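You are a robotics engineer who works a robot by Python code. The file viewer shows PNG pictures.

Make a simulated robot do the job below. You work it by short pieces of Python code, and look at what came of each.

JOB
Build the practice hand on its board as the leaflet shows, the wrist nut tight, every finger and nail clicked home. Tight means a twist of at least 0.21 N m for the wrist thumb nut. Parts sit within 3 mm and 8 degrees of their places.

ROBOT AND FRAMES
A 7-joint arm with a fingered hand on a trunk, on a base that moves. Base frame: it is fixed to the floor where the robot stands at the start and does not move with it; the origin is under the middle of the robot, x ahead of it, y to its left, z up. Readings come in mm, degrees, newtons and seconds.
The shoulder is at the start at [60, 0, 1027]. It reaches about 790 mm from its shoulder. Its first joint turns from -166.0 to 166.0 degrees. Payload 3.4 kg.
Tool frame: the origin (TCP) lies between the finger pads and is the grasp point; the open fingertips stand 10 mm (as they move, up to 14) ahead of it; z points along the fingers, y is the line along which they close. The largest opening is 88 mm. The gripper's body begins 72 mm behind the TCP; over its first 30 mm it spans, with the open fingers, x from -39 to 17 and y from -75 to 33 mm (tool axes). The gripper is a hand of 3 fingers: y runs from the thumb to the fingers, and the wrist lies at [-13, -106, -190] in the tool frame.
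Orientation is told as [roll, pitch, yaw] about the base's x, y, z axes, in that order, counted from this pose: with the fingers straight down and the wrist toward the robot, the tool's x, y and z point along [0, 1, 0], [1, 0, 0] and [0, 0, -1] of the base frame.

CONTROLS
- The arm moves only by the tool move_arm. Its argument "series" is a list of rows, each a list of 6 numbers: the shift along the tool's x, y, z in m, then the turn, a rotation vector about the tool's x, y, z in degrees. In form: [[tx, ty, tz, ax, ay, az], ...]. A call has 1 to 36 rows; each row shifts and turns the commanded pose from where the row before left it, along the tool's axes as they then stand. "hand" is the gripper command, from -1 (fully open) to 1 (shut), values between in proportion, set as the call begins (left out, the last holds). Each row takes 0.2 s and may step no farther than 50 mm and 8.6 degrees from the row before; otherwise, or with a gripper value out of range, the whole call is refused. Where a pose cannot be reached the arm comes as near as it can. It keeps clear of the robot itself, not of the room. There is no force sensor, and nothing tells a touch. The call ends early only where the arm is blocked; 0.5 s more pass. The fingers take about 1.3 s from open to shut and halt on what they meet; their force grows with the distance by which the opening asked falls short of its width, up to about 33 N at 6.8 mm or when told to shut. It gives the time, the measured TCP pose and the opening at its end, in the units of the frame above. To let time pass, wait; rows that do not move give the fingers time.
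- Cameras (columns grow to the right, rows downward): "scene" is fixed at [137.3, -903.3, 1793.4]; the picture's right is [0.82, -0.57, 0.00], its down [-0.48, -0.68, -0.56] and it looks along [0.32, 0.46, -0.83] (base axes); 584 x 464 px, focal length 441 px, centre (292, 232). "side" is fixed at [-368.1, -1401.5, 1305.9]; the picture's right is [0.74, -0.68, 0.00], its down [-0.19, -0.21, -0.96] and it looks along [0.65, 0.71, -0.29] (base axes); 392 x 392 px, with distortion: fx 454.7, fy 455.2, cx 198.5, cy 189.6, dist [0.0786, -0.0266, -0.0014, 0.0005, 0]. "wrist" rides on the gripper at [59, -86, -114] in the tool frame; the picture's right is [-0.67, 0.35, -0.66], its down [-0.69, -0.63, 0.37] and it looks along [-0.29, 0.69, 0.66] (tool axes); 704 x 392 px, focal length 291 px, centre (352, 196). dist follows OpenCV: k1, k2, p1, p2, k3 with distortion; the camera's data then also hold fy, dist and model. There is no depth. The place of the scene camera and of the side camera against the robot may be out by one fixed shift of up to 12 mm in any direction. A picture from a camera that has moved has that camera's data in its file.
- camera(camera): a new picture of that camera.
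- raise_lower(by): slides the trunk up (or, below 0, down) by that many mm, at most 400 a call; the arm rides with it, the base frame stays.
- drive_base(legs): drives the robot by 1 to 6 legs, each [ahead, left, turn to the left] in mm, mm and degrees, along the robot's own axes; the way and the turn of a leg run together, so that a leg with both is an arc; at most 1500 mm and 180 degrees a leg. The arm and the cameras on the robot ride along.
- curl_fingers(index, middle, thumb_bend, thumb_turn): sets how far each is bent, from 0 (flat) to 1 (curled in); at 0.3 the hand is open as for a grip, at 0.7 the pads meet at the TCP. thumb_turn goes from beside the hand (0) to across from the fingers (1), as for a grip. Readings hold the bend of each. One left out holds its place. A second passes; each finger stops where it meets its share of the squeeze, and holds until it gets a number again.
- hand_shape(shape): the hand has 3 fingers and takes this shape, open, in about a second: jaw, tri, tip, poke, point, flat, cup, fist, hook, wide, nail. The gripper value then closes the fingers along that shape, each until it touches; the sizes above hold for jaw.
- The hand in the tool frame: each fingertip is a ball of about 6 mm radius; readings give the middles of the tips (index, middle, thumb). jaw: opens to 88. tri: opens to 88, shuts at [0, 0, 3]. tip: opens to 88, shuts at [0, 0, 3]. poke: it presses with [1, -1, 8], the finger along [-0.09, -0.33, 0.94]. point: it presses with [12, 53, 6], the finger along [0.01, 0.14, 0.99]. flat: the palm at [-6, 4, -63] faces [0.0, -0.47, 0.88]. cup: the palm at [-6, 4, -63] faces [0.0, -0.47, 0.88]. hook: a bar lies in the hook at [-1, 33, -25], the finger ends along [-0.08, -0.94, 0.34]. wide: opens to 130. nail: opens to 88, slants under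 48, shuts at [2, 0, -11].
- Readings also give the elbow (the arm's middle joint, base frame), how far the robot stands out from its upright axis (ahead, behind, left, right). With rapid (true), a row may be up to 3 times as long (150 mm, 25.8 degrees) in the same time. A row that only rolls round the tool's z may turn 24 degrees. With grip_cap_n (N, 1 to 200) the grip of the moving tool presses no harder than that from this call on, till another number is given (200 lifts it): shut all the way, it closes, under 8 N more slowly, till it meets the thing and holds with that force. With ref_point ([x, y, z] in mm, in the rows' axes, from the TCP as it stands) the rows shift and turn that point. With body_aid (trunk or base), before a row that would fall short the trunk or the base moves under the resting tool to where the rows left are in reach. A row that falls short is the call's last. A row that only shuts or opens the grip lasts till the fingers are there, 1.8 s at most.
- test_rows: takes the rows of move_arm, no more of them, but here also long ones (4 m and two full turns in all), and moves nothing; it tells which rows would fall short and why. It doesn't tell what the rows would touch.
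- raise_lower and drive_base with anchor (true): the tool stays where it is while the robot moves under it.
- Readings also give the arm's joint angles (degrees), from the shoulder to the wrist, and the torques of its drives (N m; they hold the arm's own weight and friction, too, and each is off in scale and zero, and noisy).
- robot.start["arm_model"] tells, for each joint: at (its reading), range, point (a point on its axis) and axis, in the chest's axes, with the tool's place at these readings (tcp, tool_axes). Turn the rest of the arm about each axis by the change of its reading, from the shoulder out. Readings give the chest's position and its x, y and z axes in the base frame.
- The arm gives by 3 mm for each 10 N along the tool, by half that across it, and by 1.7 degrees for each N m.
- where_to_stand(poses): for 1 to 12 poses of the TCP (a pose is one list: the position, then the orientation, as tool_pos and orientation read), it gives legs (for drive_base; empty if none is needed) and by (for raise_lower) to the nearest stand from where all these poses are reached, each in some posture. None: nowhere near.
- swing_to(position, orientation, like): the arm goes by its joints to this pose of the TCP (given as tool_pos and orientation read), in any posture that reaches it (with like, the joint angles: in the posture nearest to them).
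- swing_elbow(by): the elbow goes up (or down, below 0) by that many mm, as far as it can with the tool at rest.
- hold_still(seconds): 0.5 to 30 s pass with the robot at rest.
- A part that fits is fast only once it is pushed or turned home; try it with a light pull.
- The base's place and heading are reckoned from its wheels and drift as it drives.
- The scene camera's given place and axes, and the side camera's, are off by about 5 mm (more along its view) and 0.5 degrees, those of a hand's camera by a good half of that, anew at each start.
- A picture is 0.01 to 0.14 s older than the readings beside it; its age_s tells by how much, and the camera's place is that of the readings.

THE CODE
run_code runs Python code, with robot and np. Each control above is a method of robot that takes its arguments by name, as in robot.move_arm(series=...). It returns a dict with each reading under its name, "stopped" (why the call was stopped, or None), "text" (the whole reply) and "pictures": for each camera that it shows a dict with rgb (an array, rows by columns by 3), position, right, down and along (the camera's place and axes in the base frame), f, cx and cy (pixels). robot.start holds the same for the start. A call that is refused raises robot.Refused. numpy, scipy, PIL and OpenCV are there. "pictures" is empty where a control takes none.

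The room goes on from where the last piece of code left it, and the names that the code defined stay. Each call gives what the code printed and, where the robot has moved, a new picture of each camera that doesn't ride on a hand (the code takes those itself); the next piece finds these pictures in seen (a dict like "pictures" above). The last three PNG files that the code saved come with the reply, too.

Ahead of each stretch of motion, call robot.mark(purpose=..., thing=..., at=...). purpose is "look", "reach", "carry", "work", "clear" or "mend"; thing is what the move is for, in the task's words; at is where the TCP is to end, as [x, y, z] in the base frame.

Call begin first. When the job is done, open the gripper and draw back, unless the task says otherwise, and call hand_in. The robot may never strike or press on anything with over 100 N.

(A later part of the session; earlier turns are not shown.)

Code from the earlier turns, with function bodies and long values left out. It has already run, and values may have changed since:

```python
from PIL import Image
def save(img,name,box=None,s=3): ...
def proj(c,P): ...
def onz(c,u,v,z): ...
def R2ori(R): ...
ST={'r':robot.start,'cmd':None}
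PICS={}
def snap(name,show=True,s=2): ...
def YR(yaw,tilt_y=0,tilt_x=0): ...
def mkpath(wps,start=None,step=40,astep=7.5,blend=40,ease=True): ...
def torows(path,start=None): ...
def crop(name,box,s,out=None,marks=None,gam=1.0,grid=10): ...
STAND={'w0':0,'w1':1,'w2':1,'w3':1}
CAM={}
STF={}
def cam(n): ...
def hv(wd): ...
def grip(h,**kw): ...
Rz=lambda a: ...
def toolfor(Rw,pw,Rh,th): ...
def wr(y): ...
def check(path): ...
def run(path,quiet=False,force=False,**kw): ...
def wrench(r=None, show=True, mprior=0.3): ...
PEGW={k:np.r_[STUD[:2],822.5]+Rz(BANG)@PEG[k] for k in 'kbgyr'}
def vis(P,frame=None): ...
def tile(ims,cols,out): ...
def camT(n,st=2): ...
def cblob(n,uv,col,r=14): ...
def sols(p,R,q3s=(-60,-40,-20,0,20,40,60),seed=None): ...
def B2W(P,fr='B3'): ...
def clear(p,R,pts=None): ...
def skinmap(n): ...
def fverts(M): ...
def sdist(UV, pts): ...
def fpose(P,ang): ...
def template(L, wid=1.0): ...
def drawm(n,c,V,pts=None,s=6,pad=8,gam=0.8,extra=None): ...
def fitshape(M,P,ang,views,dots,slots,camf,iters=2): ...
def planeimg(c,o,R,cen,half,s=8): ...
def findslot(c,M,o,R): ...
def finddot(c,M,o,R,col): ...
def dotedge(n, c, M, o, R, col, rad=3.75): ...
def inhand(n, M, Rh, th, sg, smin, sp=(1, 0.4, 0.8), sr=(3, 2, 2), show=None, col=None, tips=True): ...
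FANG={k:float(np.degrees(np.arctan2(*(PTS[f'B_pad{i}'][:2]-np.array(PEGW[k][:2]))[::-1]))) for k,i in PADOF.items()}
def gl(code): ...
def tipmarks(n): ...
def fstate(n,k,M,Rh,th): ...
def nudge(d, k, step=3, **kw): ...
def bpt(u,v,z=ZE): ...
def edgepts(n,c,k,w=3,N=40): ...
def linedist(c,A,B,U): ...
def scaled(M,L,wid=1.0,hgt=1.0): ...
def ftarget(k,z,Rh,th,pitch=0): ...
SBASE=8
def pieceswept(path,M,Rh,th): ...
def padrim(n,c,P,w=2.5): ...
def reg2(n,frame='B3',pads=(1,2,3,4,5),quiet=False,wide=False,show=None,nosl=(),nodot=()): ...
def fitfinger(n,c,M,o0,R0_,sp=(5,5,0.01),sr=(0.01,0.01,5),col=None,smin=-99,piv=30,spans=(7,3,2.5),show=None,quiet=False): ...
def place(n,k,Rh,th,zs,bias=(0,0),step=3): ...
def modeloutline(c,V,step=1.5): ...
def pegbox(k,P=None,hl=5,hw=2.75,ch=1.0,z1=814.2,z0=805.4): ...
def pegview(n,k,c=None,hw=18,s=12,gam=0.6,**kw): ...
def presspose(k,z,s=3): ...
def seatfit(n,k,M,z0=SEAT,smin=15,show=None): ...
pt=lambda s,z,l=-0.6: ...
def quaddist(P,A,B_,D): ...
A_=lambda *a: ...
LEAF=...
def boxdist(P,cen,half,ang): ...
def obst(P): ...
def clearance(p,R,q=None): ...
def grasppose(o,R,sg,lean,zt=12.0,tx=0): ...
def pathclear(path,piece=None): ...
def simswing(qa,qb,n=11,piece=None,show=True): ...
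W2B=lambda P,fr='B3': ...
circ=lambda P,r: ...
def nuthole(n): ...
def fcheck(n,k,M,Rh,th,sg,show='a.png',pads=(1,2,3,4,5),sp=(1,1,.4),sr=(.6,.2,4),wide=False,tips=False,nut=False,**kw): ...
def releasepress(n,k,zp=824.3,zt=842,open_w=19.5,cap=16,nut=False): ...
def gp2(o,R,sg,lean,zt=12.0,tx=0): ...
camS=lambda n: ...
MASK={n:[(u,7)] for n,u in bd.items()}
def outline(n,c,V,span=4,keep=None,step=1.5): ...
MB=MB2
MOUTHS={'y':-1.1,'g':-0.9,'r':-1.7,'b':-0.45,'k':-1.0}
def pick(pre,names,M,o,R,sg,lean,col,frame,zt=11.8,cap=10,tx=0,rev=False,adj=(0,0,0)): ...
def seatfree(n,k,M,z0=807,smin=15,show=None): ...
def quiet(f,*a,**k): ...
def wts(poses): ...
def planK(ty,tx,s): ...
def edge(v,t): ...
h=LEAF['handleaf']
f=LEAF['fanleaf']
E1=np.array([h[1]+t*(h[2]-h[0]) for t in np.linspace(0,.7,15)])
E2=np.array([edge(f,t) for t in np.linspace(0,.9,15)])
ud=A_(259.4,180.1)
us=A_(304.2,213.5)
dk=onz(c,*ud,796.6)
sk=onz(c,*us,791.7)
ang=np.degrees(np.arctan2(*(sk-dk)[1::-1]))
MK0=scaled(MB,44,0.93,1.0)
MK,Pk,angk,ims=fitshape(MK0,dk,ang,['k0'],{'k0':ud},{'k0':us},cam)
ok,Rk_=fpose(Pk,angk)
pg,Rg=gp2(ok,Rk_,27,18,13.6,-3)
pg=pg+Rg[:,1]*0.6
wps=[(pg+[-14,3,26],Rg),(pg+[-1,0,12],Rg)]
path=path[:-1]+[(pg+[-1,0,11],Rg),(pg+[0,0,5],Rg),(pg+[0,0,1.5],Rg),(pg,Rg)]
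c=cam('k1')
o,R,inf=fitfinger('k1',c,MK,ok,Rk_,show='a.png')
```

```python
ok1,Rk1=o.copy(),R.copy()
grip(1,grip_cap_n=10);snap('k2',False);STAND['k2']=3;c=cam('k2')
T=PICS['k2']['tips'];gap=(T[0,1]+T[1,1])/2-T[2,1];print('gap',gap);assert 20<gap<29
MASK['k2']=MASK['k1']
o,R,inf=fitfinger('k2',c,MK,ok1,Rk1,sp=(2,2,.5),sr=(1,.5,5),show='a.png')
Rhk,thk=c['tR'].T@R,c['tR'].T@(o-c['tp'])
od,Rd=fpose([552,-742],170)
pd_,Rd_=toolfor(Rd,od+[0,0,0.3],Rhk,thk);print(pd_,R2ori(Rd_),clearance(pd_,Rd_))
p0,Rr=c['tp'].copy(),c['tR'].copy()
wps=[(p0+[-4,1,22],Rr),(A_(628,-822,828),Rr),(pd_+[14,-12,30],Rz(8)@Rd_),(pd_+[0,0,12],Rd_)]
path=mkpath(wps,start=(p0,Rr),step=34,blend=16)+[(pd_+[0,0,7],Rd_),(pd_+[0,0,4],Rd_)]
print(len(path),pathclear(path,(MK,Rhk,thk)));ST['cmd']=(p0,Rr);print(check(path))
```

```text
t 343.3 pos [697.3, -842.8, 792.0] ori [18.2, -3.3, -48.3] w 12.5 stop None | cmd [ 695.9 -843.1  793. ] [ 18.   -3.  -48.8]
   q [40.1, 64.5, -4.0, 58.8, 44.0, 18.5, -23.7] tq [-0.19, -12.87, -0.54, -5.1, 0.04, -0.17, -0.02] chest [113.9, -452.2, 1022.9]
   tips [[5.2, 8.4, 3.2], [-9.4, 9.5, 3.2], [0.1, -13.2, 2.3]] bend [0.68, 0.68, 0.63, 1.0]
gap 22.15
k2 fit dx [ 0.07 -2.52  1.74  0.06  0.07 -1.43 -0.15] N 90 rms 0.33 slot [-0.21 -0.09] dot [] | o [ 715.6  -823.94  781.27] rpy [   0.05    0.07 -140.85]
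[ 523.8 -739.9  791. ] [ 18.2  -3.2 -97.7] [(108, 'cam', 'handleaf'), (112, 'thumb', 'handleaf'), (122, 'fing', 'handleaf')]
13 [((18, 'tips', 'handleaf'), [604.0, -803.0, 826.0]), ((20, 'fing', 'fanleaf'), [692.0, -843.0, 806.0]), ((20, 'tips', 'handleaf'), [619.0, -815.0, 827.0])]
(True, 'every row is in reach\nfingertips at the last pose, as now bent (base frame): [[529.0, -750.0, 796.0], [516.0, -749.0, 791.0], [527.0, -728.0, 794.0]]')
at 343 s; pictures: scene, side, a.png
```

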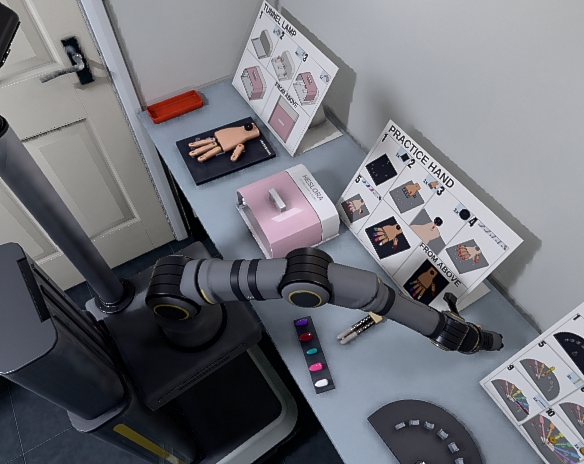

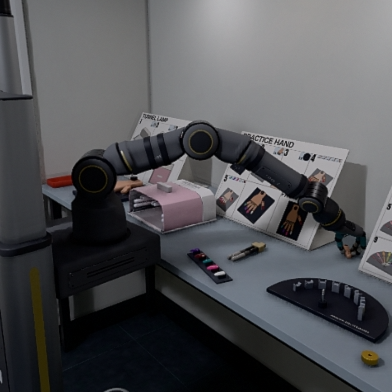

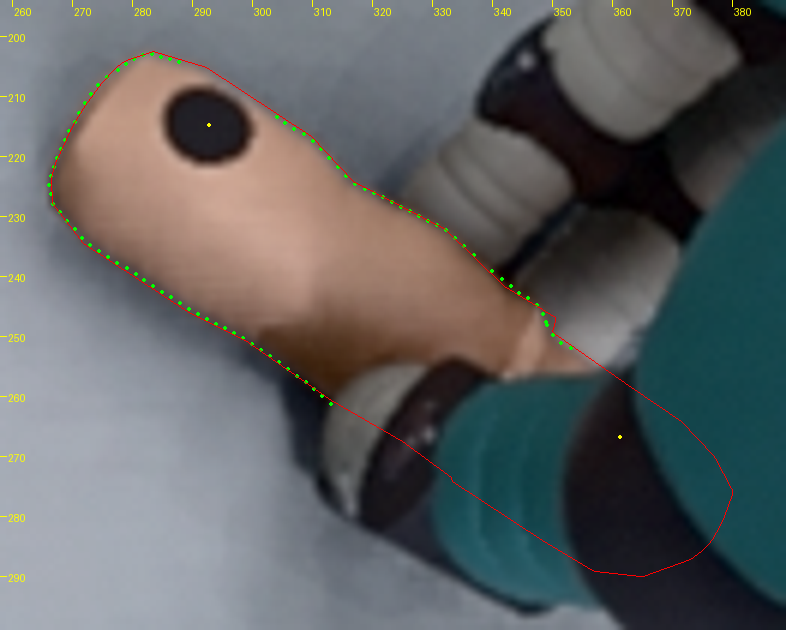

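```python
Rhk,thk=c['tR'].T@Rk1,c['tR'].T@(ok1-c['tp'])
pd_,Rd_=toolfor(Rd,od+[0,0,1.2],Rhk,thk);print(pd_)
wps=[(p0+[-4,1,22],Rr),(A_(625,-828,828),Rr),(pd_+[16,-16,28],Rz(8)@Rd_),(pd_+[0,0,12],Rd_)]
path=mkpath(wps,start=(p0,Rr),step=34,blend=16)+[(pd_+[0,0,7],Rd_),(pd_+[0,0,3],Rd_),(pd_+[0,0,0.8],Rd_),(pd_,Rd_)]
print(pathclear(path,(MK,Rhk,thk)))
robot.mark(purpose='carry',thing='little finger',at=[float(x) for x in B2W(pd_,3)])
ST['cmd']=(p0,Rr);run(path);wrench()
snap('k3');STAND['k3']=3;c=cam('k3');print(c['tp'],c['tp']+c['tR']@thk)
```

```text
[ 524.1 -737.5  793.6]
[((20, 'fing', 'fanleaf'), [667.0, -837.0, 819.0]), ((20, 'fing', 'fanleaf'), [691.0, -843.0, 807.0]), ((23, 'tips', 'handleaf'), [602.0, -808.0, 826.0])]
t 346.9 pos [525.6, -736.9, 795.2] ori [18.0, -3.0, -98.9] w 10.3 stop None | cmd [ 524.1 -737.5  793.6] [ 18.3  -3.2 -99.1]
   q [35.0, 32.0, 6.8, 120.9, 81.4, -34.5, -15.5] tq [-0.2, -8.87, -0.01, -3.45, -0.28, -0.29, 0.03] chest [113.7, -451.9, 1022.7]
   F [-0.4  0.1 -1. ] Mz -0.03 +- 0.08 resid [0.2  0.61 0.06 0.58 0.04 0.   0.01]
[ 524.7 -736.5  794.9] [ 552.5 -740.9  781.9]
at 347 s; pictures: scene, side, k3.png
```

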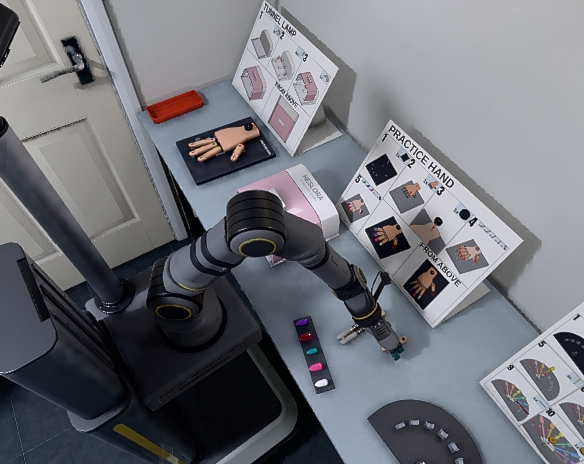

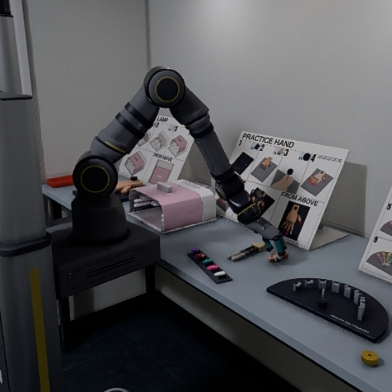

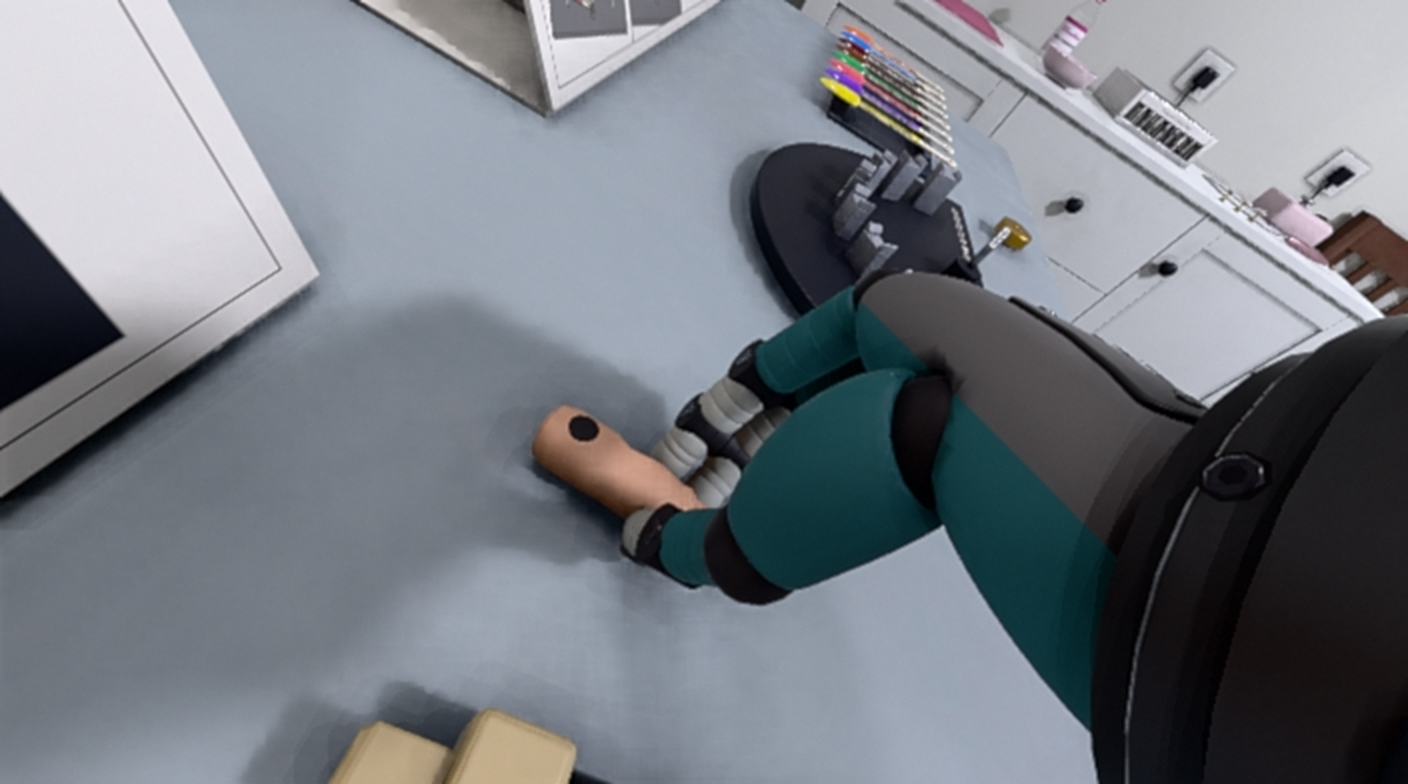

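```python
p,R=ST['cmd'];pdn=p+[0,0,-2.4]
ok2=c['tp']+c['tR']@thk;ok2[2]=779.5;Rk2=Rz(np.degrees(np.arctan2(*(c['tR']@Rhk)[1::-1,0])));print(ok2,np.degrees(np.arctan2(Rk2[1,0],Rk2[0,0])))
pg,Rg=grasppose(ok2,Rk2,32,0,11.5);yg=R2ori(Rg)[2];print(pg,yg)
pt=A_(pg[0],pg[1],826)
path1=[(pdn+[0,0,0.3],R),(pdn+[0,0,3],R),(pdn+[0,0,11],R),(pdn+[0,0,22],YR(-97,16,-3)),(pt+[1,0,-2],YR(-93,10,-2)),(pt,YR(-87,5,-1)),(pt,YR(-80.5))]
rolls=np.cumsum([12,17,20,20,20,20,19,15,10,5]);rolls=rolls*(yg+80.5)/rolls[-1]
path1+=[(pt,YR(-80.5+a_)) for a_ in rolls]
print(pathclear(path1),check(path1));print(np.round(torows(path1),3)[5:10])
```

```text
[ 552.5 -740.9  779.5] 169.9692937446754
[ 521.  -735.4  791. ] 79.96929374467543
[((86, 'fing', 'handleaf'), [521.0, -735.0, 826.0]), ((87, 'fing', 'handleaf'), [521.0, -735.0, 826.0]), ((90, 'fing', 'handleaf'), [521.0, -735.0, 826.0])] (True, 'every row is in reach\nfingertips at the last pose, as now bent (base frame): [[519.0, -725.0, 824.0], [532.0, -729.0, 824.0], [520.0, -749.0, 825.0]]')
[[ -0.    0.   -0.    1.8  -4.8  -5.8]
 [  0.    0.    0.    1.3  -4.9  -6.5]
 [  0.    0.    0.    0.    0.  -12.2]
 [  0.    0.    0.    0.    0.  -17.3]
 [  0.    0.    0.    0.    0.  -20.3]]
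at 347 s; pictures: scene, side
```

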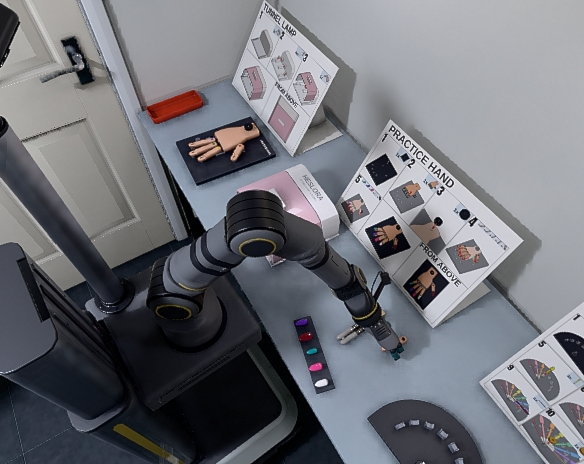

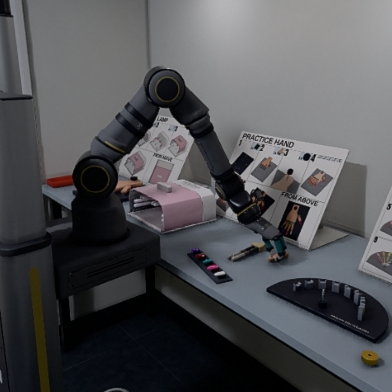

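```python
run([(pdn,R)],quiet=True)
robot.mark(purpose='reach',thing='little finger',at=[float(x) for x in B2W(pg,3)])
grip(hv(34))
run(path1[1:])
snap('k4');STAND['k4']=3;c=cam('k4')
MASK['k4']=[(proj(c,ok2+Rk2@[0,0,MK['zd']]),10)]
o,R,inf=fitfinger('k4',c,MK,ok2,Rk2,show='a.png')
```

```text
t 350.0 pos [524.0, -737.7, 792.0] ori [18.0, -2.9, -98.9] w 34.3 stop None | cmd [ 524.1 -737.5  791.2] [ 18.3  -3.2 -99.1]
   q [34.9, 32.5, 6.7, 120.9, 80.8, -34.5, -14.8] tq [-0.3, -9.29, 0.09, -3.62, -0.21, -0.31, -0.01] chest [113.7, -451.9, 1022.7]
   tips [[4.4, 21.9, 3.8], [-8.7, 23.5, 2.8], [-0.1, -23.1, 1.9]] bend [0.55, 0.54, 0.54, 1.0]
t 353.7 pos [521.8, -737.2, 826.1] ori [0.4, -0.2, 80.2] w 34.2 stop None | cmd [ 521.  -735.4  826. ] [ 0.  0. 80.]
   q [59.8, 57.2, 18.7, 64.2, 13.5, 83.7, -130.3] tq [-0.73, -12.12, 1.28, -4.78, 0.21, 0.43, 0.03] chest [113.8, -452.4, 1023.0]
k4 fit dx [ 0.24 -0.47 -0.   -0.    0.    0.3  -0.17] N 73 rms 0.26 slot [ 0.19 -0.  ] dot [] | o [ 552.36 -740.29  779.5 ] rpy [ -0.     0.   170.27]
at 354 s; pictures: scene, side, k4.png, a.png
```

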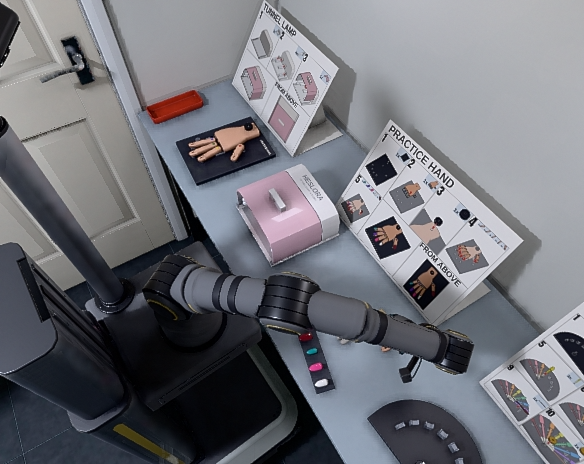

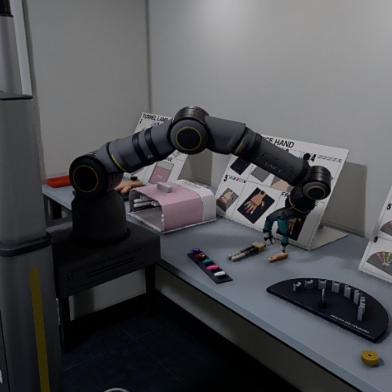

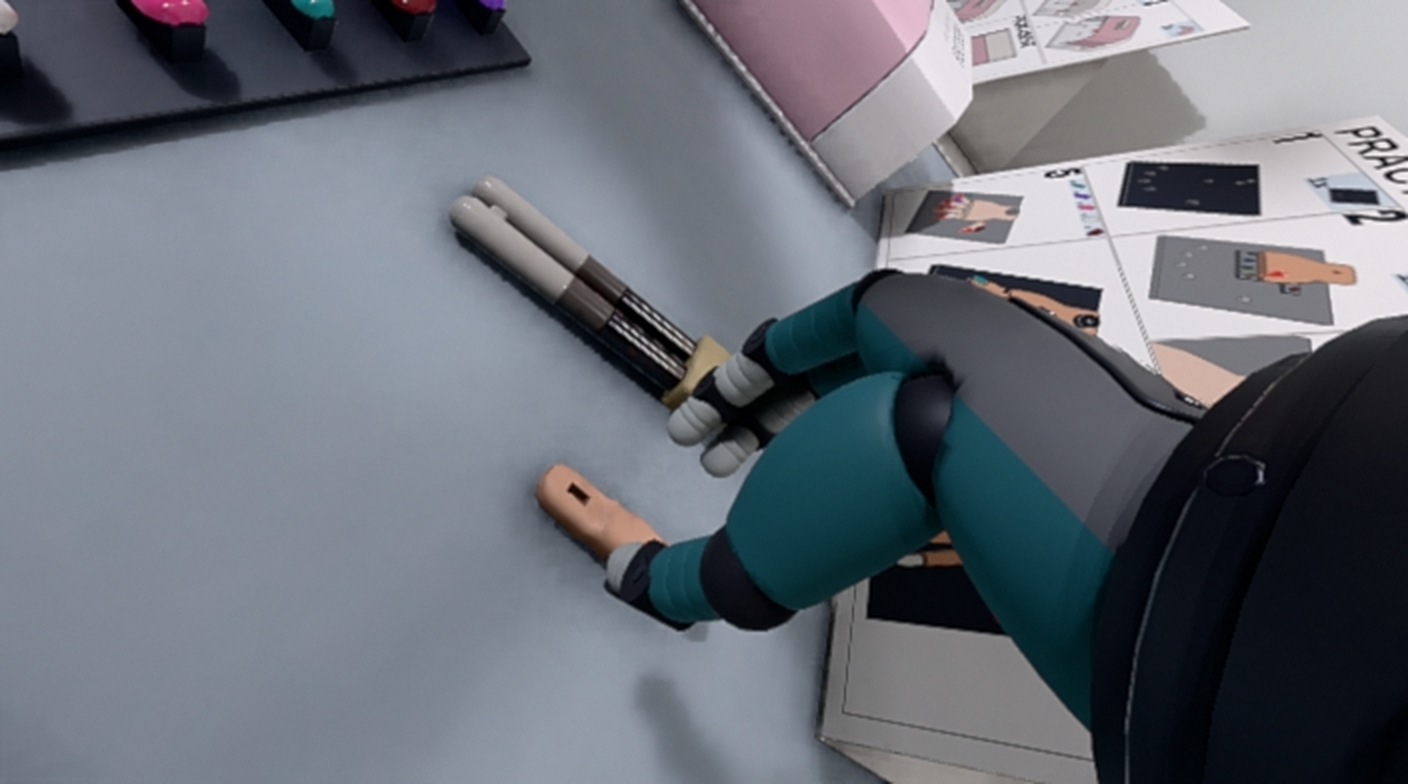

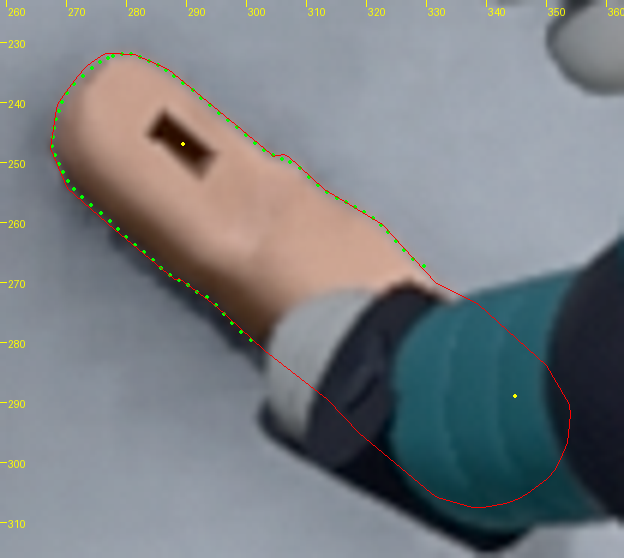

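```python
ok3,Rk3=o.copy(),R.copy();MOUTH=A_(MOUTHS['k'],0,0);print(SBASE)
a,b=pick('k4',('k5','k6'),MK,ok3,Rk3,35,0,None,3,zt=11.4,cap=10)
print(cam('k5')['tp'],cam('k6')['tp'])
MK2,Pk2,an2,ims=fitshape(MK,ST['pre'][2],170.3,['k4','k5'],{},{'k4':findslot(cam('k4'),MK,ok3,Rk3),'k5':findslot(cam('k5'),MK,*ST['pre'][2:])},cam);tile(ims,2,'b.png')
```

```text
8
t 354.8 pos [520.0, -735.5, 792.7] ori [0.1, -0.1, 80.2] w 34.2 stop None | cmd [ 518.  -733.8  790.9] [ 0.   0.  80.3]
   q [59.7, 60.6, 18.4, 65.2, 13.1, 79.4, -132.2] tq [-0.33, -12.46, 1.57, -4.28, 0.27, 0.29, -0.02] chest [113.8, -452.4, 1023.0]
k5 fit dx [-0.31 -1.35 -0.    0.    0.   -0.01  0.11] N 67 rms 0.28 slot [0.09 0.08] dot [] | o [ 552.89 -739.02  779.5 ] rpy [ -0.     0.   170.25]
pad middle in piece frame [34.1  1.2  9.5]
before [-34.1   1.4  12.5] [0.9 1.2 3.5]
t 356.4 pos [520.0, -735.4, 793.1] ori [0.0, 0.0, 80.2] w 10.3 stop None | cmd [ 518.  -733.8  790.9] [ 0.   0.  80.3]
   q [59.7, 60.5, 18.4, 65.2, 13.1, 79.4, -132.2] tq [-0.22, -12.36, 1.6, -4.25, 0.23, 0.38, -0.01] chest [113.7, -452.3, 1023.0]
   tips [[5.5, 10.2, 3.3], [-10.1, 9.5, 3.5], [0.1, -12.5, 1.8]] bend [0.67, 0.66, 0.65, 1.0]
k6 in hand: dx [-0.07 -0.    0.79 -0.07  0.07 -1.27 -0.1 ] N 54 rms 0.32 slot True | origin [-34.22  -2.08  11.67] axis at grip [ 0.79 -1.52  2.72] rpy [ 0.06  0.08 -0.9 ]
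[ 519.  -734.5  792. ] [ 519.  -734.4  792.4]
{'s': array([-9.4, -8. , -3.7,  7.3, 12.6, 22.5, 29. , 33.7, 34. , 43.4, 48.5, 52.8, 55. ]), 'a': array([4.3, 6.5, 8.1, 8. , 7.1, 7.5, 6.8, 7.1, 7.3, 7.2, 6.9, 5.4, 2.9]), 't': array([15.1, 16.3, 17. , 17.2, 15.9, 17.3, 15.8, 15.7, 13.2, 12.6, 12.9, 13. , 12.7]), 'b': array([1.2, 0.8, 0.1, 0.2, 0.4, 0.5, 0.5, 0.4, 0.5, 0.8, 1. , 2.5, 5.7]), 'n': 3.3062438005789048, 'L': 44.02097520993538, 'zd': 17.08173462949905, 'zs': 12.478972353576438} [ 552.6 -739.9] 169.94 [[-0.7  0.7]
 [ 0.8 -0.7]]
at 356 s; pictures: scene, side, a.png, b.png
```

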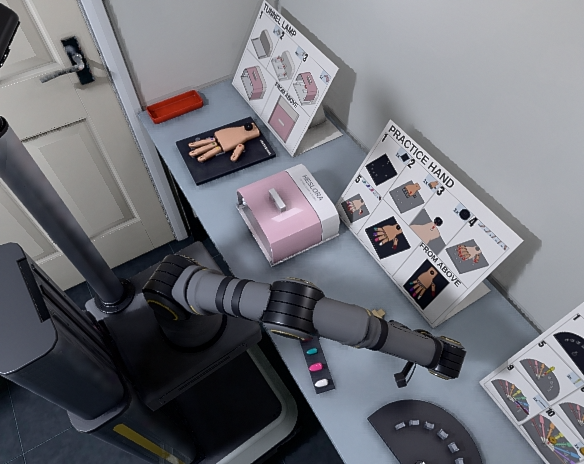

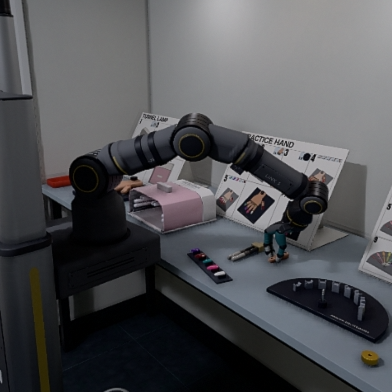

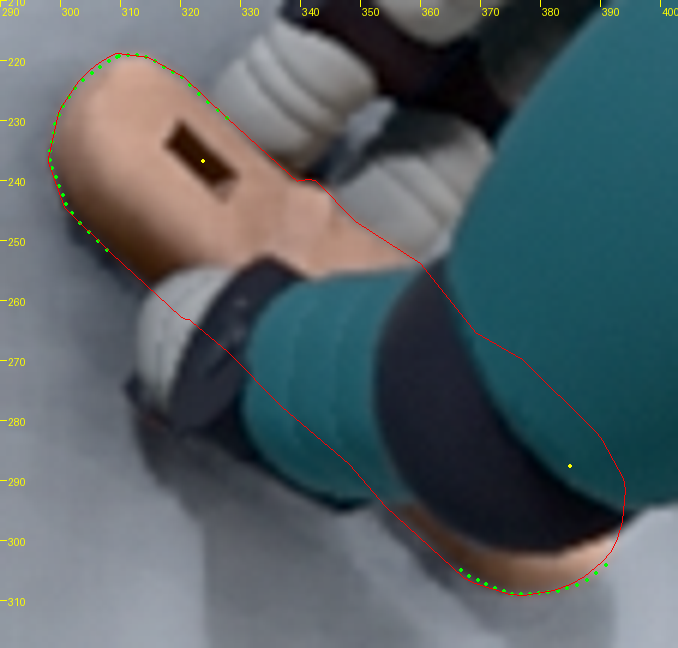

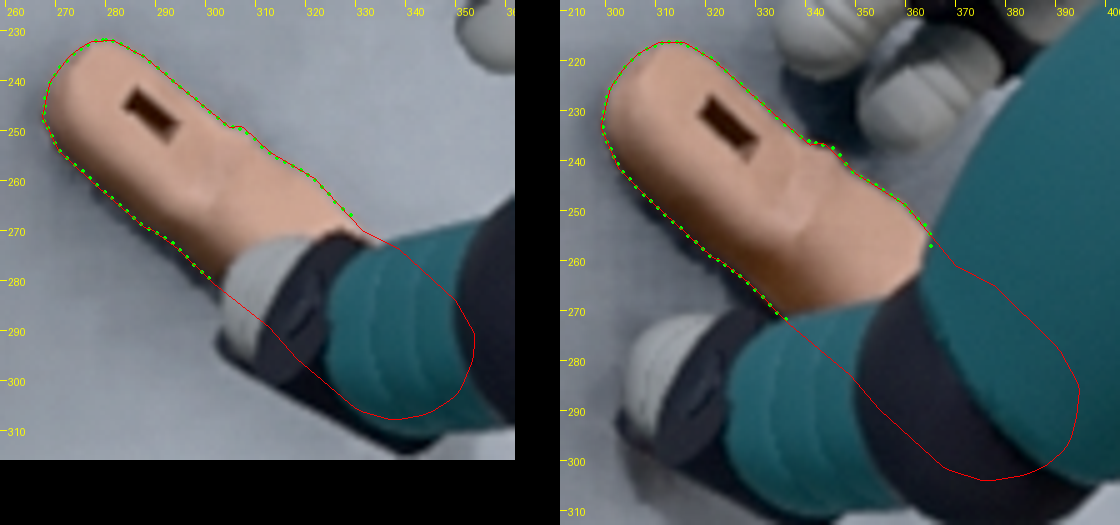

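```python
MK=MK2;MOUTHS['k']=-0.8;MOUTH=A_(-0.8,0,0)
a,b=inhand('k6',MK,a,b,35,43,sp=(1,0.6,0.6),sr=(0.8,0.15,4))
V=[v for v in vis(PEGW['k']) if str(v[1]).startswith('B') and v[3]<260 and v[0] in CAM];print(V)
names=[n for n in ['y5','y9','y12','g4','g12p','g15','r5','r10p','r11','b4'] if n in CAM]
tile([pegview(n,k,hw=14,s=8,gam=0.5) for k in 'kb' for n in names[:6]]+[pegview(n,k,hw=14,s=8,gam=0.5) for n in names[6:9] for k in 'kb'],6,'a.png')
```

```text
k6 in hand: dx [ 0.12  0.21  0.4  -0.04  0.05  0.31 -0.  ] N 56 rms 0.24 slot True | origin [-34.11  -2.09  11.24] axis at grip [ 0.91 -1.73  2.33] rpy [ 0.02  0.13 -0.58]
[('w44', 'B3', [244.0, 104.0], 216), ('u0', 'B3', [281.0, 88.0], 215), ('u1', 'B3', [264.0, 84.0], 209), ('u2', 'B3', [242.0, 81.0], 201), ('u3', 'B3', [223.0, 83.0], 194), ('u4', 'B3', [202.0, 88.0], 184), ('w45', 'B3', [216.0, 110.0], 210), ('y5', 'B3', [383.0, 219.0], 218), ('y6', 'B3', [393.0, 221.0], 211), ('y7', 'B3', [396.0, 220.0], 210), ('y8', 'B3', [399.0, 218.0], 207), ('y9', 'B3', [404.0, 216.0], 205), ('y10', 'B3', [404.0, 216.0], 205), ('y11', 'B3', [403.0, 216.0], 206), ('y12', 'B3', [363.0, 236.0], 238), ('g4', 'B3', [391.0, 250.0], 212), ('g5', 'B3', [399.0, 249.0], 210), ('g6', 'B3', [402.0, 248.0], 209), ('g7', 'B3', [403.0, 250.0], 207), ('g8', 'B3', [405.0, 249.0], 206), ('g9', 'B3', [405.0, 253.0], 208), ('g10', 'B3', [398.0, 250.0], 207), ('g11', 'B3', [402.0, 249.0], 206), ('g12', 'B3', [406.0, 249.0], 204), ('g12p', 'B3', [353.0, 221.0], 201), ('g13', 'B3', [359.0, 220.0], 195), ('g14', 'B3', [359.0, 221.0], 195), ('g15', 'B3', [411.0, 273.0], 225), ('g16', 'B3', [433.0, 272.0], 217), ('r4', 'B3', [419.0, 183.0], 244), ('r5', 'B3', [421.0, 180.0], 240), ('r6', 'B3', [422.0, 178.0], 237), ('r7', 'B3', [421.0, 178.0], 238), ('r8',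 'B3', [424.0, 179.0], 240), ('r9', 'B3', [427.0, 177.0], 238), ('r10', 'B3', [428.0, 177.0], 237), ('r10p', 'B3', [384.0, 172.0], 245), ('r11', 'B3', [387.0, 172.0], 244), ('b4', 'B3', [372.0, 282.0], 195), ('b5', 'B3', [377.0, 271.0], 195), ('b6', 'B3', [384.0, 268.0], 190), ('b7', 'B3', [387.0, 267.0], 190), ('b8', 'B3', [388.0, 268.0], 192), ('b9', 'B3', [385.0, 270.0], 191), ('b10', 'B3', [381.0, 270.0], 192), ('b11', 'B3', [385.0, 269.0], 188), ('b12', 'B3', [385.0, 269.0], 188), ('b12p', 'B3', [332.0, 235.0], 184), ('b13', 'B3', [339.0, 235.0], 179), ('b14', 'B3', [340.0, 235.0], 180), ('b15', 'B3', [339.0, 237.0], 179)]
at 356 s; pictures: a.png
```

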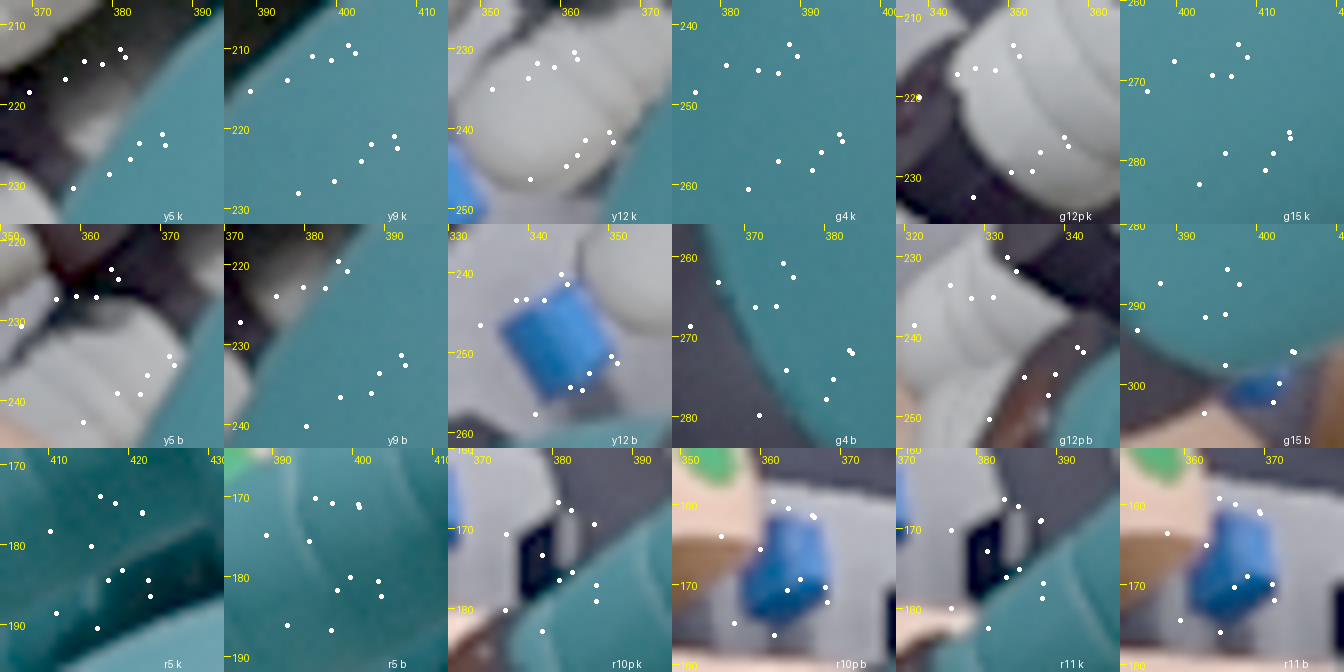

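```python
def pegtop(k,l=9.3-1.8,w=5-1.8,z=814.2): return np.array([[sx*l/2,sy*w/2,0] for sx in(-1,1) for sy in (-1,1)])@Rz(FANG[k]).T+np.r_[PEGW[k][:2],z]
def pv2(n,k,hw=11,s=13):
    c=cam(n);u=proj(c,PEGW[k]).round().astype(int)+[0,1]
    return crop(n,(*(u-hw),*(u+hw)),s,gam=0.55,marks=[(proj(c,pegtop(k)),(255,255,0)),(proj(c,pegtop(k,9.3,5,806.3)),(255,0,0))])
nm=['w44','u2','u4','w45','r11']
tile([pv2(n,k) for k in 'kbg' for n in nm],5,'a.png')
```

```text
at 356 s; pictures: a.png
```

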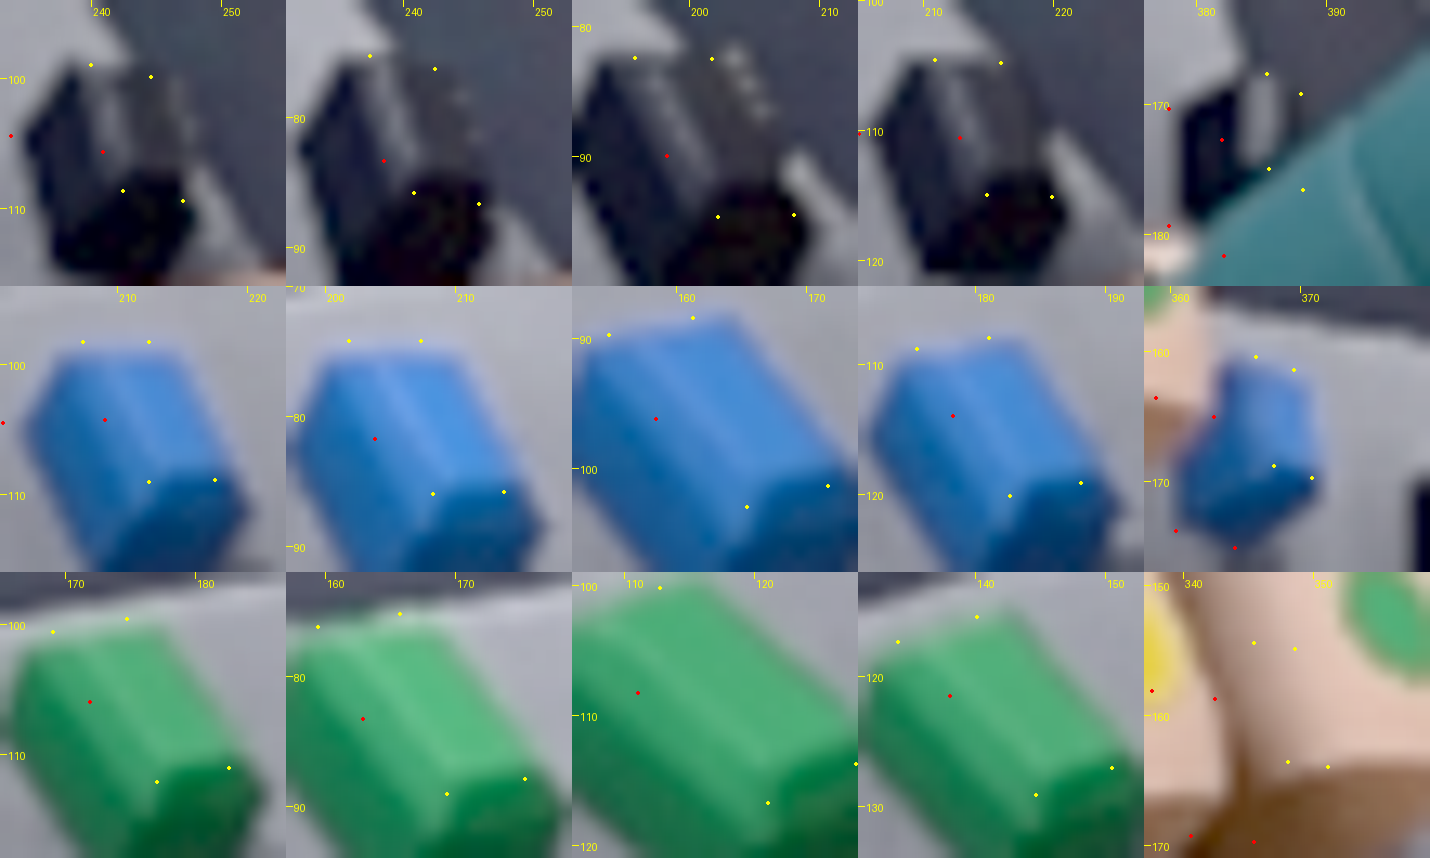

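```python
from PIL import ImageDraw
def rect(n,o,R,half=(8,6),s=18,gam=0.55,gain=1.0,label='',c=None):
    I,Lc=planeimg(c or cam(n),o,R,[0,0,0],half,s);I=np.clip(gain*(np.clip(I,0,255)/255)**gam,0,1)*255
    im=Image.fromarray(I[::-1].astype(np.uint8));d=ImageDraw.Draw(im)
    for x in range(-int(half[0]),int(half[0])+1):
        for y in range(-int(half[1]),int(half[1])+1):
            X,Y=(x+half[0])*s,(half[1]-y)*s
            if x%2==0 and y%2==0: d.ellipse([X-1,Y-1,X+1,Y+1],fill=(255,255,0) if (x or y) else (255,0,0))
    d.text((2,2),n+' '+label,fill=(255,255,255));return im
nm=['w44','u2','u4','w45','r11']
tile([rect(n,np.r_[PEGW[k][:2],814.2],Rz(FANG[k]),label=k,gain=1.8 if k=='k' else 1) for k in 'kbgy' for n in nm],5,'a.png')
```

```text
at 356 s; pictures: a.png
```

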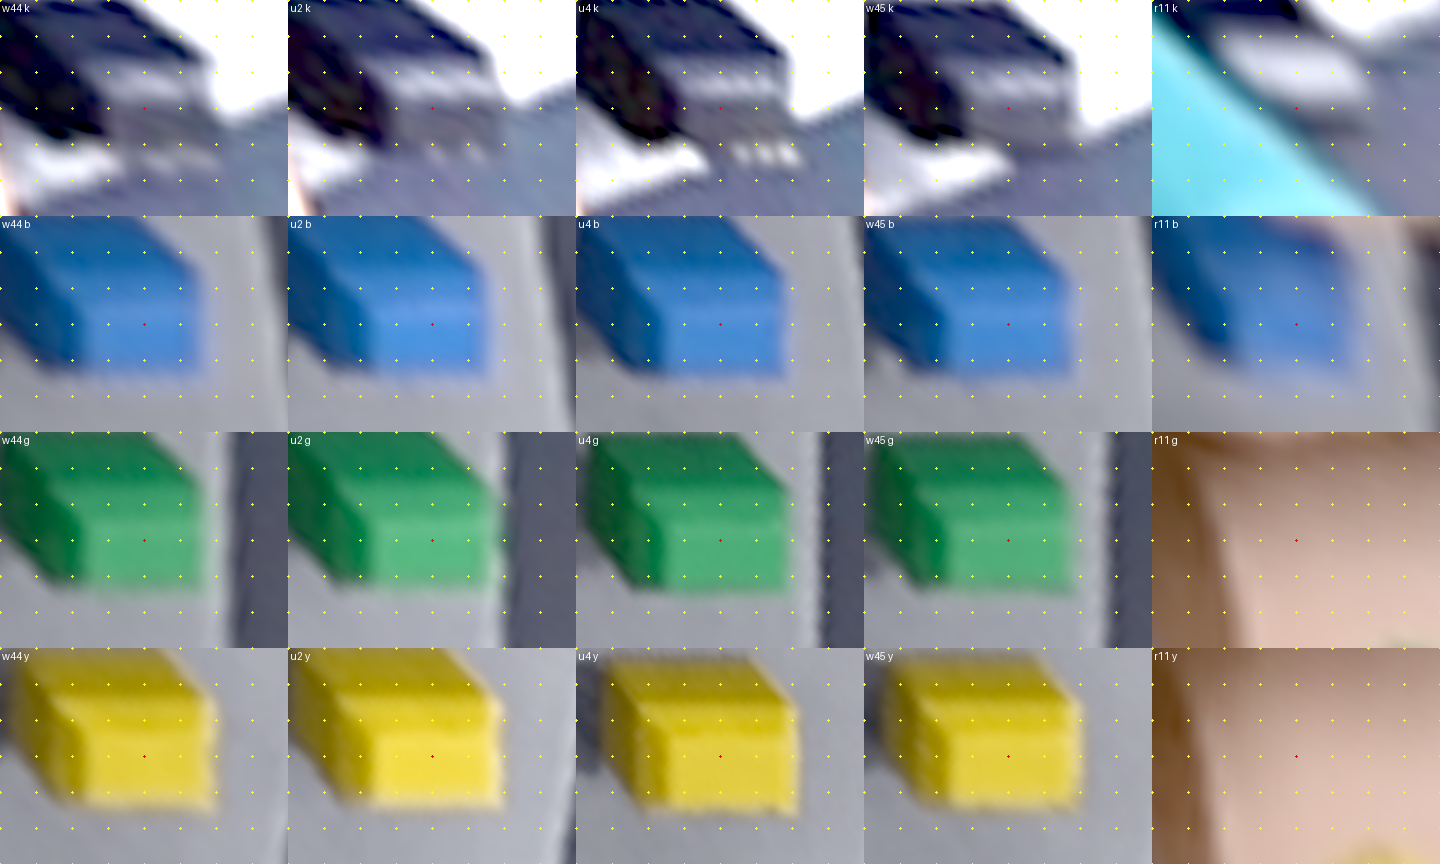

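```python
PEGW['k']=A_(503.4,98.7,814.2);FANG['k']=152.8;MOUTHS['k']=-0.7;MOUTH=A_(-0.7,0,0)
c=cam('k6');p0,Rr=c['tp'].copy(),c['tR'].copy()
pf,Rf=ftarget('k',823,a,b);print(pf,R2ori(Rf))
# board frame -> stand frame 3 (as the last registrations found it)
cb=cam('b12');print(cb['tp'],W2B(B2W(cb['tp']),3),STF['B3'])
toS=lambda p:W2B(B2W(p),3);dB=STF[3][2]-STF['B3'][2]
pfS,RfS=toS(pf),Rz(dB)@Rf;print(pfS,R2ori(RfS))
y1=R2ori(RfS)[2]
wps=[(p0+[0,0,35],Rr),(A_(525,-600,925),YR(76)),(A_(545,-400,952),YR(72)),(A_(530,-180,950),YR(67)),(pfS+[8,-30,62],RfS),(pfS+[0,0,14],RfS)]
path=mkpath(wps,start=(p0,Rr),step=47)+[(pfS+[0,0,7],RfS),(pfS+[0,0,2],RfS),(pfS,RfS)]
ST['cmd']=(p0,Rr);print(len(path),pathclear(path,(MK,a,b)),check(path))
```

```text
[473.2 116.2 834.3] [ 0.1 -0.  63.4]
[460.4  89.9 821.1] [470.   84.7 821.1] [5.6 5.1 2.6]
[484.2 110.3 834.3] [ 0.1 -0.  60.5]
25 [((34, 'tips', 'lamp'), [534.0, -236.0, 951.0]), ((34, 'tips', 'lamp'), [537.0, -282.0, 951.0]), ((35, 'tips', 'lamp'), [540.0, -329.0, 951.0])] (True, 'every row is in reach\nfingertips at the last pose, as now bent (base frame): [[477.0, 123.0, 828.0], [490.0, 115.0, 828.0], [471.0, 101.0, 829.0]]')
at 356 s; pictures: scene, side
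```

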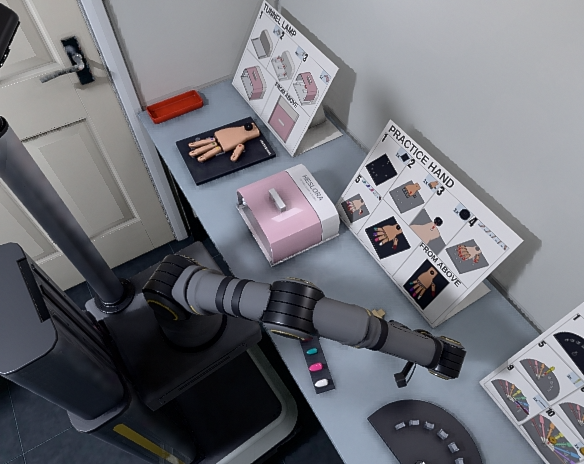

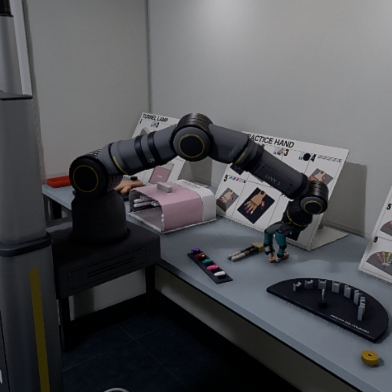

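```python
pfS=pfS+[0,0,2.5]
wps=[(p0+[0,0,35],Rr),(A_(525,-600,925),YR(76)),(A_(545,-400,952),YR(72)),(A_(530,-180,950),YR(67)),(pfS+[8,-30,62],RfS),(pfS+[0,0,14],RfS)]
path=mkpath(wps,start=(p0,Rr),step=47)+[(pfS+[0,0,7],RfS),(pfS+[0,0,2],RfS),(pfS,RfS)]
robot.mark(purpose='carry',thing='little finger',at=[float(x) for x in B2W(ftarget('k',810,a,b)[0])])
ST['cmd']=(p0,Rr);run(path)
a,b=fcheck('k7','k',MK,a,b,35,pads=(1,2,3,4,5),sr=(.6,1,4),wide=True)
save(PICS['k7']['rgb'],'b.png',None,2)
```

```text
t 362.5 pos [475.0, 110.8, 831.7] ori [0.1, 0.1, 61.1] w 8.3 stop None | cmd [484.2 110.3 836.8] [ 0.1 -0.  60.5]
   q [-55.7, 58.1, 8.6, 59.1, -12.0, 26.4, 6.0] tq [0.2, -13.9, 0.6, -5.5, 0.0, -0.48, -0.01] chest [115.0, -450.6, 1022.8]
k7 reg [-0.63  0.54 -0.32 -0.13 -0.07  0.67] tp [466.52 117.6  831.62] {'slotg': [-0.1, -0.0], 'slotb': [-0.2, -0.2], 'dotb': [0.5, -0.3], 'left': 1.5, 1: 1.2}
k7 in hand: dx [-0.44  0.39  0.15  0.09  0.66 -1.83 -0.24] N 63 rms 0.40 slot True | origin [-34.61  -3.61  10.68] axis at grip [ 0.48 -2.12  2.17] rpy [ 0.09  0.8  -2.41]
k7 mouth off peg (along,left,z) [  6.04   2.75 820.96] rpy [ 0.26  0.81 -0.85] slot z 832.8
   F [0.6 0.  0.2] Mz 0.00 +- 0.07 resid [ 0.62 -0.44  0.12  0.07 -0.07 -0.12 -0.  ]
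   tips [[6.3, 9.2, 2.6], [-9.7, 8.5, 3.4], [0.1, -13.0, 3.8]]
at 362 s; pictures: scene, side, a.png, b.png
```

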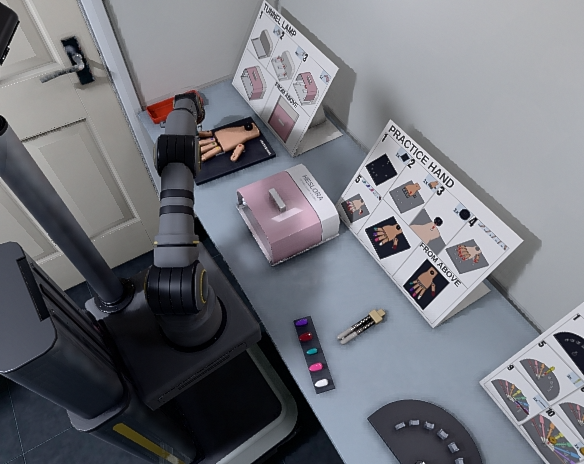

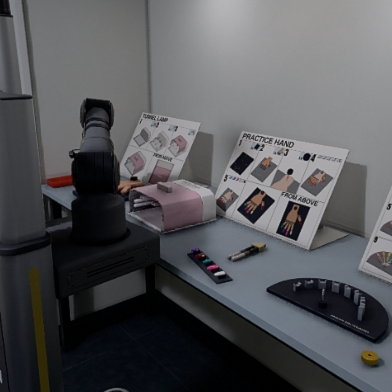

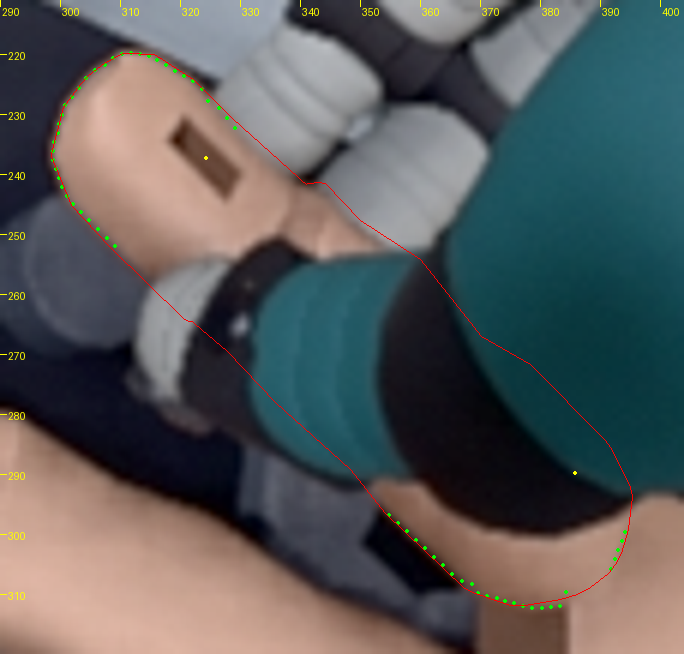

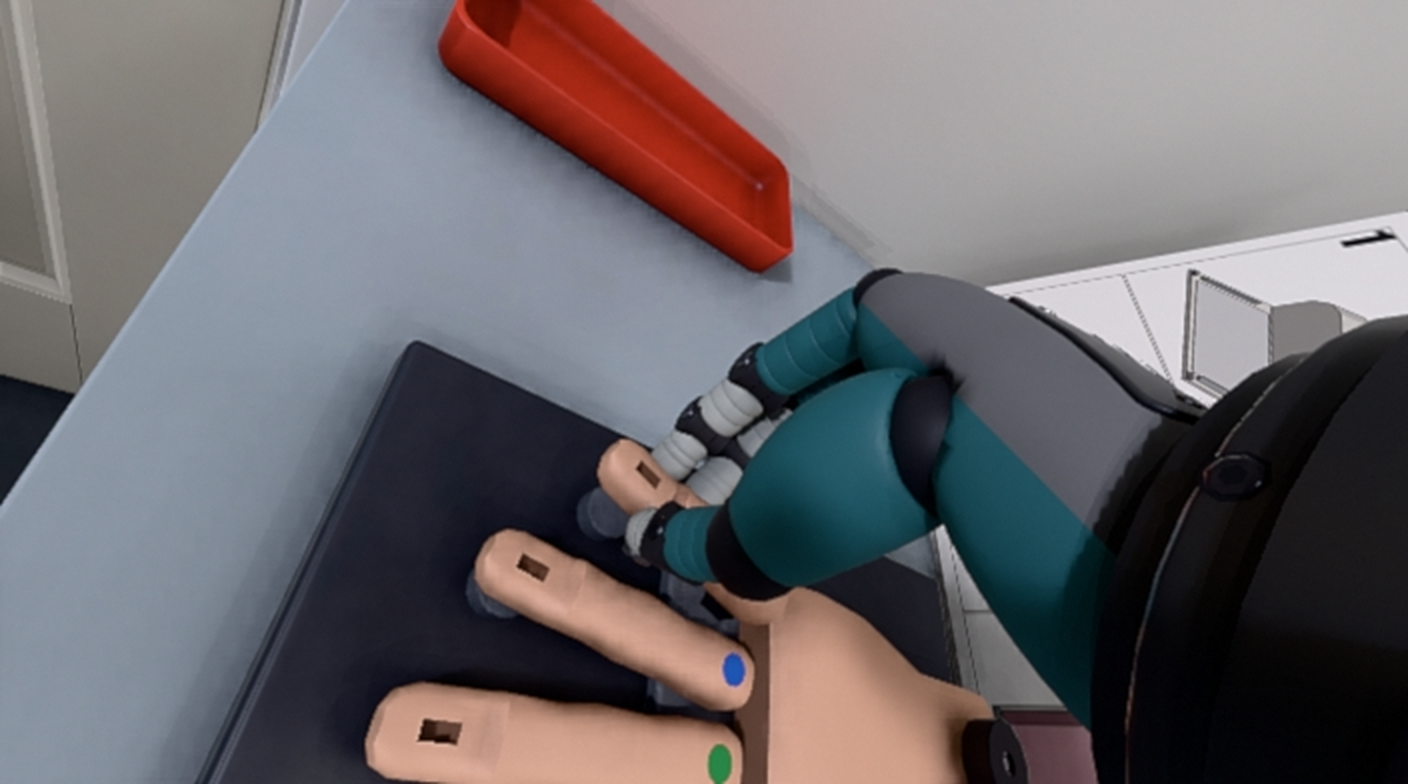

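```python
a,b=inhand('k7',MK,a,b,35,43,sp=(1,1,.4),sr=(.6,0.5,4),tips=False);fstate('k7','k',MK,a,b)
place('k7','k',a,b,[820,816.5],step=3)
a,b=fcheck('k8','k',MK,a,b,35,sr=(.6,1.5,4))
crop('k8',(340,270,410,330),12,'b.png',gam=0.8)
```

```text
k7 in hand: dx [ 0.04  0.07  0.1   0.06  0.05 -0.02 -0.27] N 63 rms 0.40 slot True | origin [-34.57  -3.7   10.55] axis at grip [ 0.52 -2.19  2.07] rpy [ 0.15  0.85 -2.43]
k7 mouth off peg (along,left,z) [  6.08   2.85 821.1 ] rpy [ 0.32  0.86 -0.87] slot z 832.9
t 363.8 pos [483.6, 108.6, 829.5] ori [0.7, 0.1, 61.8] w 8.3 stop None | cmd [473.1 116.8 827.6] [ 0.8 -0.2 65.2]
   q [-53.8, 59.5, 10.4, 57.6, -11.4, 26.7, 3.3] tq [-0.19, -13.21, 0.78, -5.84, 0.01, -0.48, -0.03] chest [115.0, -450.6, 1022.8]
k8 reg [-0.4  -0.02 -0.62 -0.16 -0.12 -0.12] tp [473.92 116.24 829.05] {'slotg': [-0.2, -0.1], 'dotg': [0.1, 0.0], 'slotb': [-0.3, -0.2], 'dotb': [0.3, -0.3], 'left': 2.0, 1: 0.6}
k8 in hand: dx [ 0.03 -0.11  0.04  0.02 -0.55  0.93 -0.12] N 64 rms 0.47 slot True | origin [-34.48  -3.03  10.84] axis at grip [ 0.55 -2.07  2.02] rpy [ 0.18  0.3  -1.51]
k8 mouth off peg (along,left,z) [ -0.93  -0.37 817.9 ] rpy [ 0.36 -0.22  0.65] slot z 830.6
   F [ 0.7  0.8 -0.5] Mz 0.03 +- 0.07 resid [ 0.23  0.35  0.15 -0.28 -0.08 -0.12 -0.02]
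   tips [[6.3, 9.2, 2.6], [-9.7, 8.5, 3.4], [0.1, -13.0, 3.8]]
at 364 s; pictures: scene, side, a.png, b.png
```

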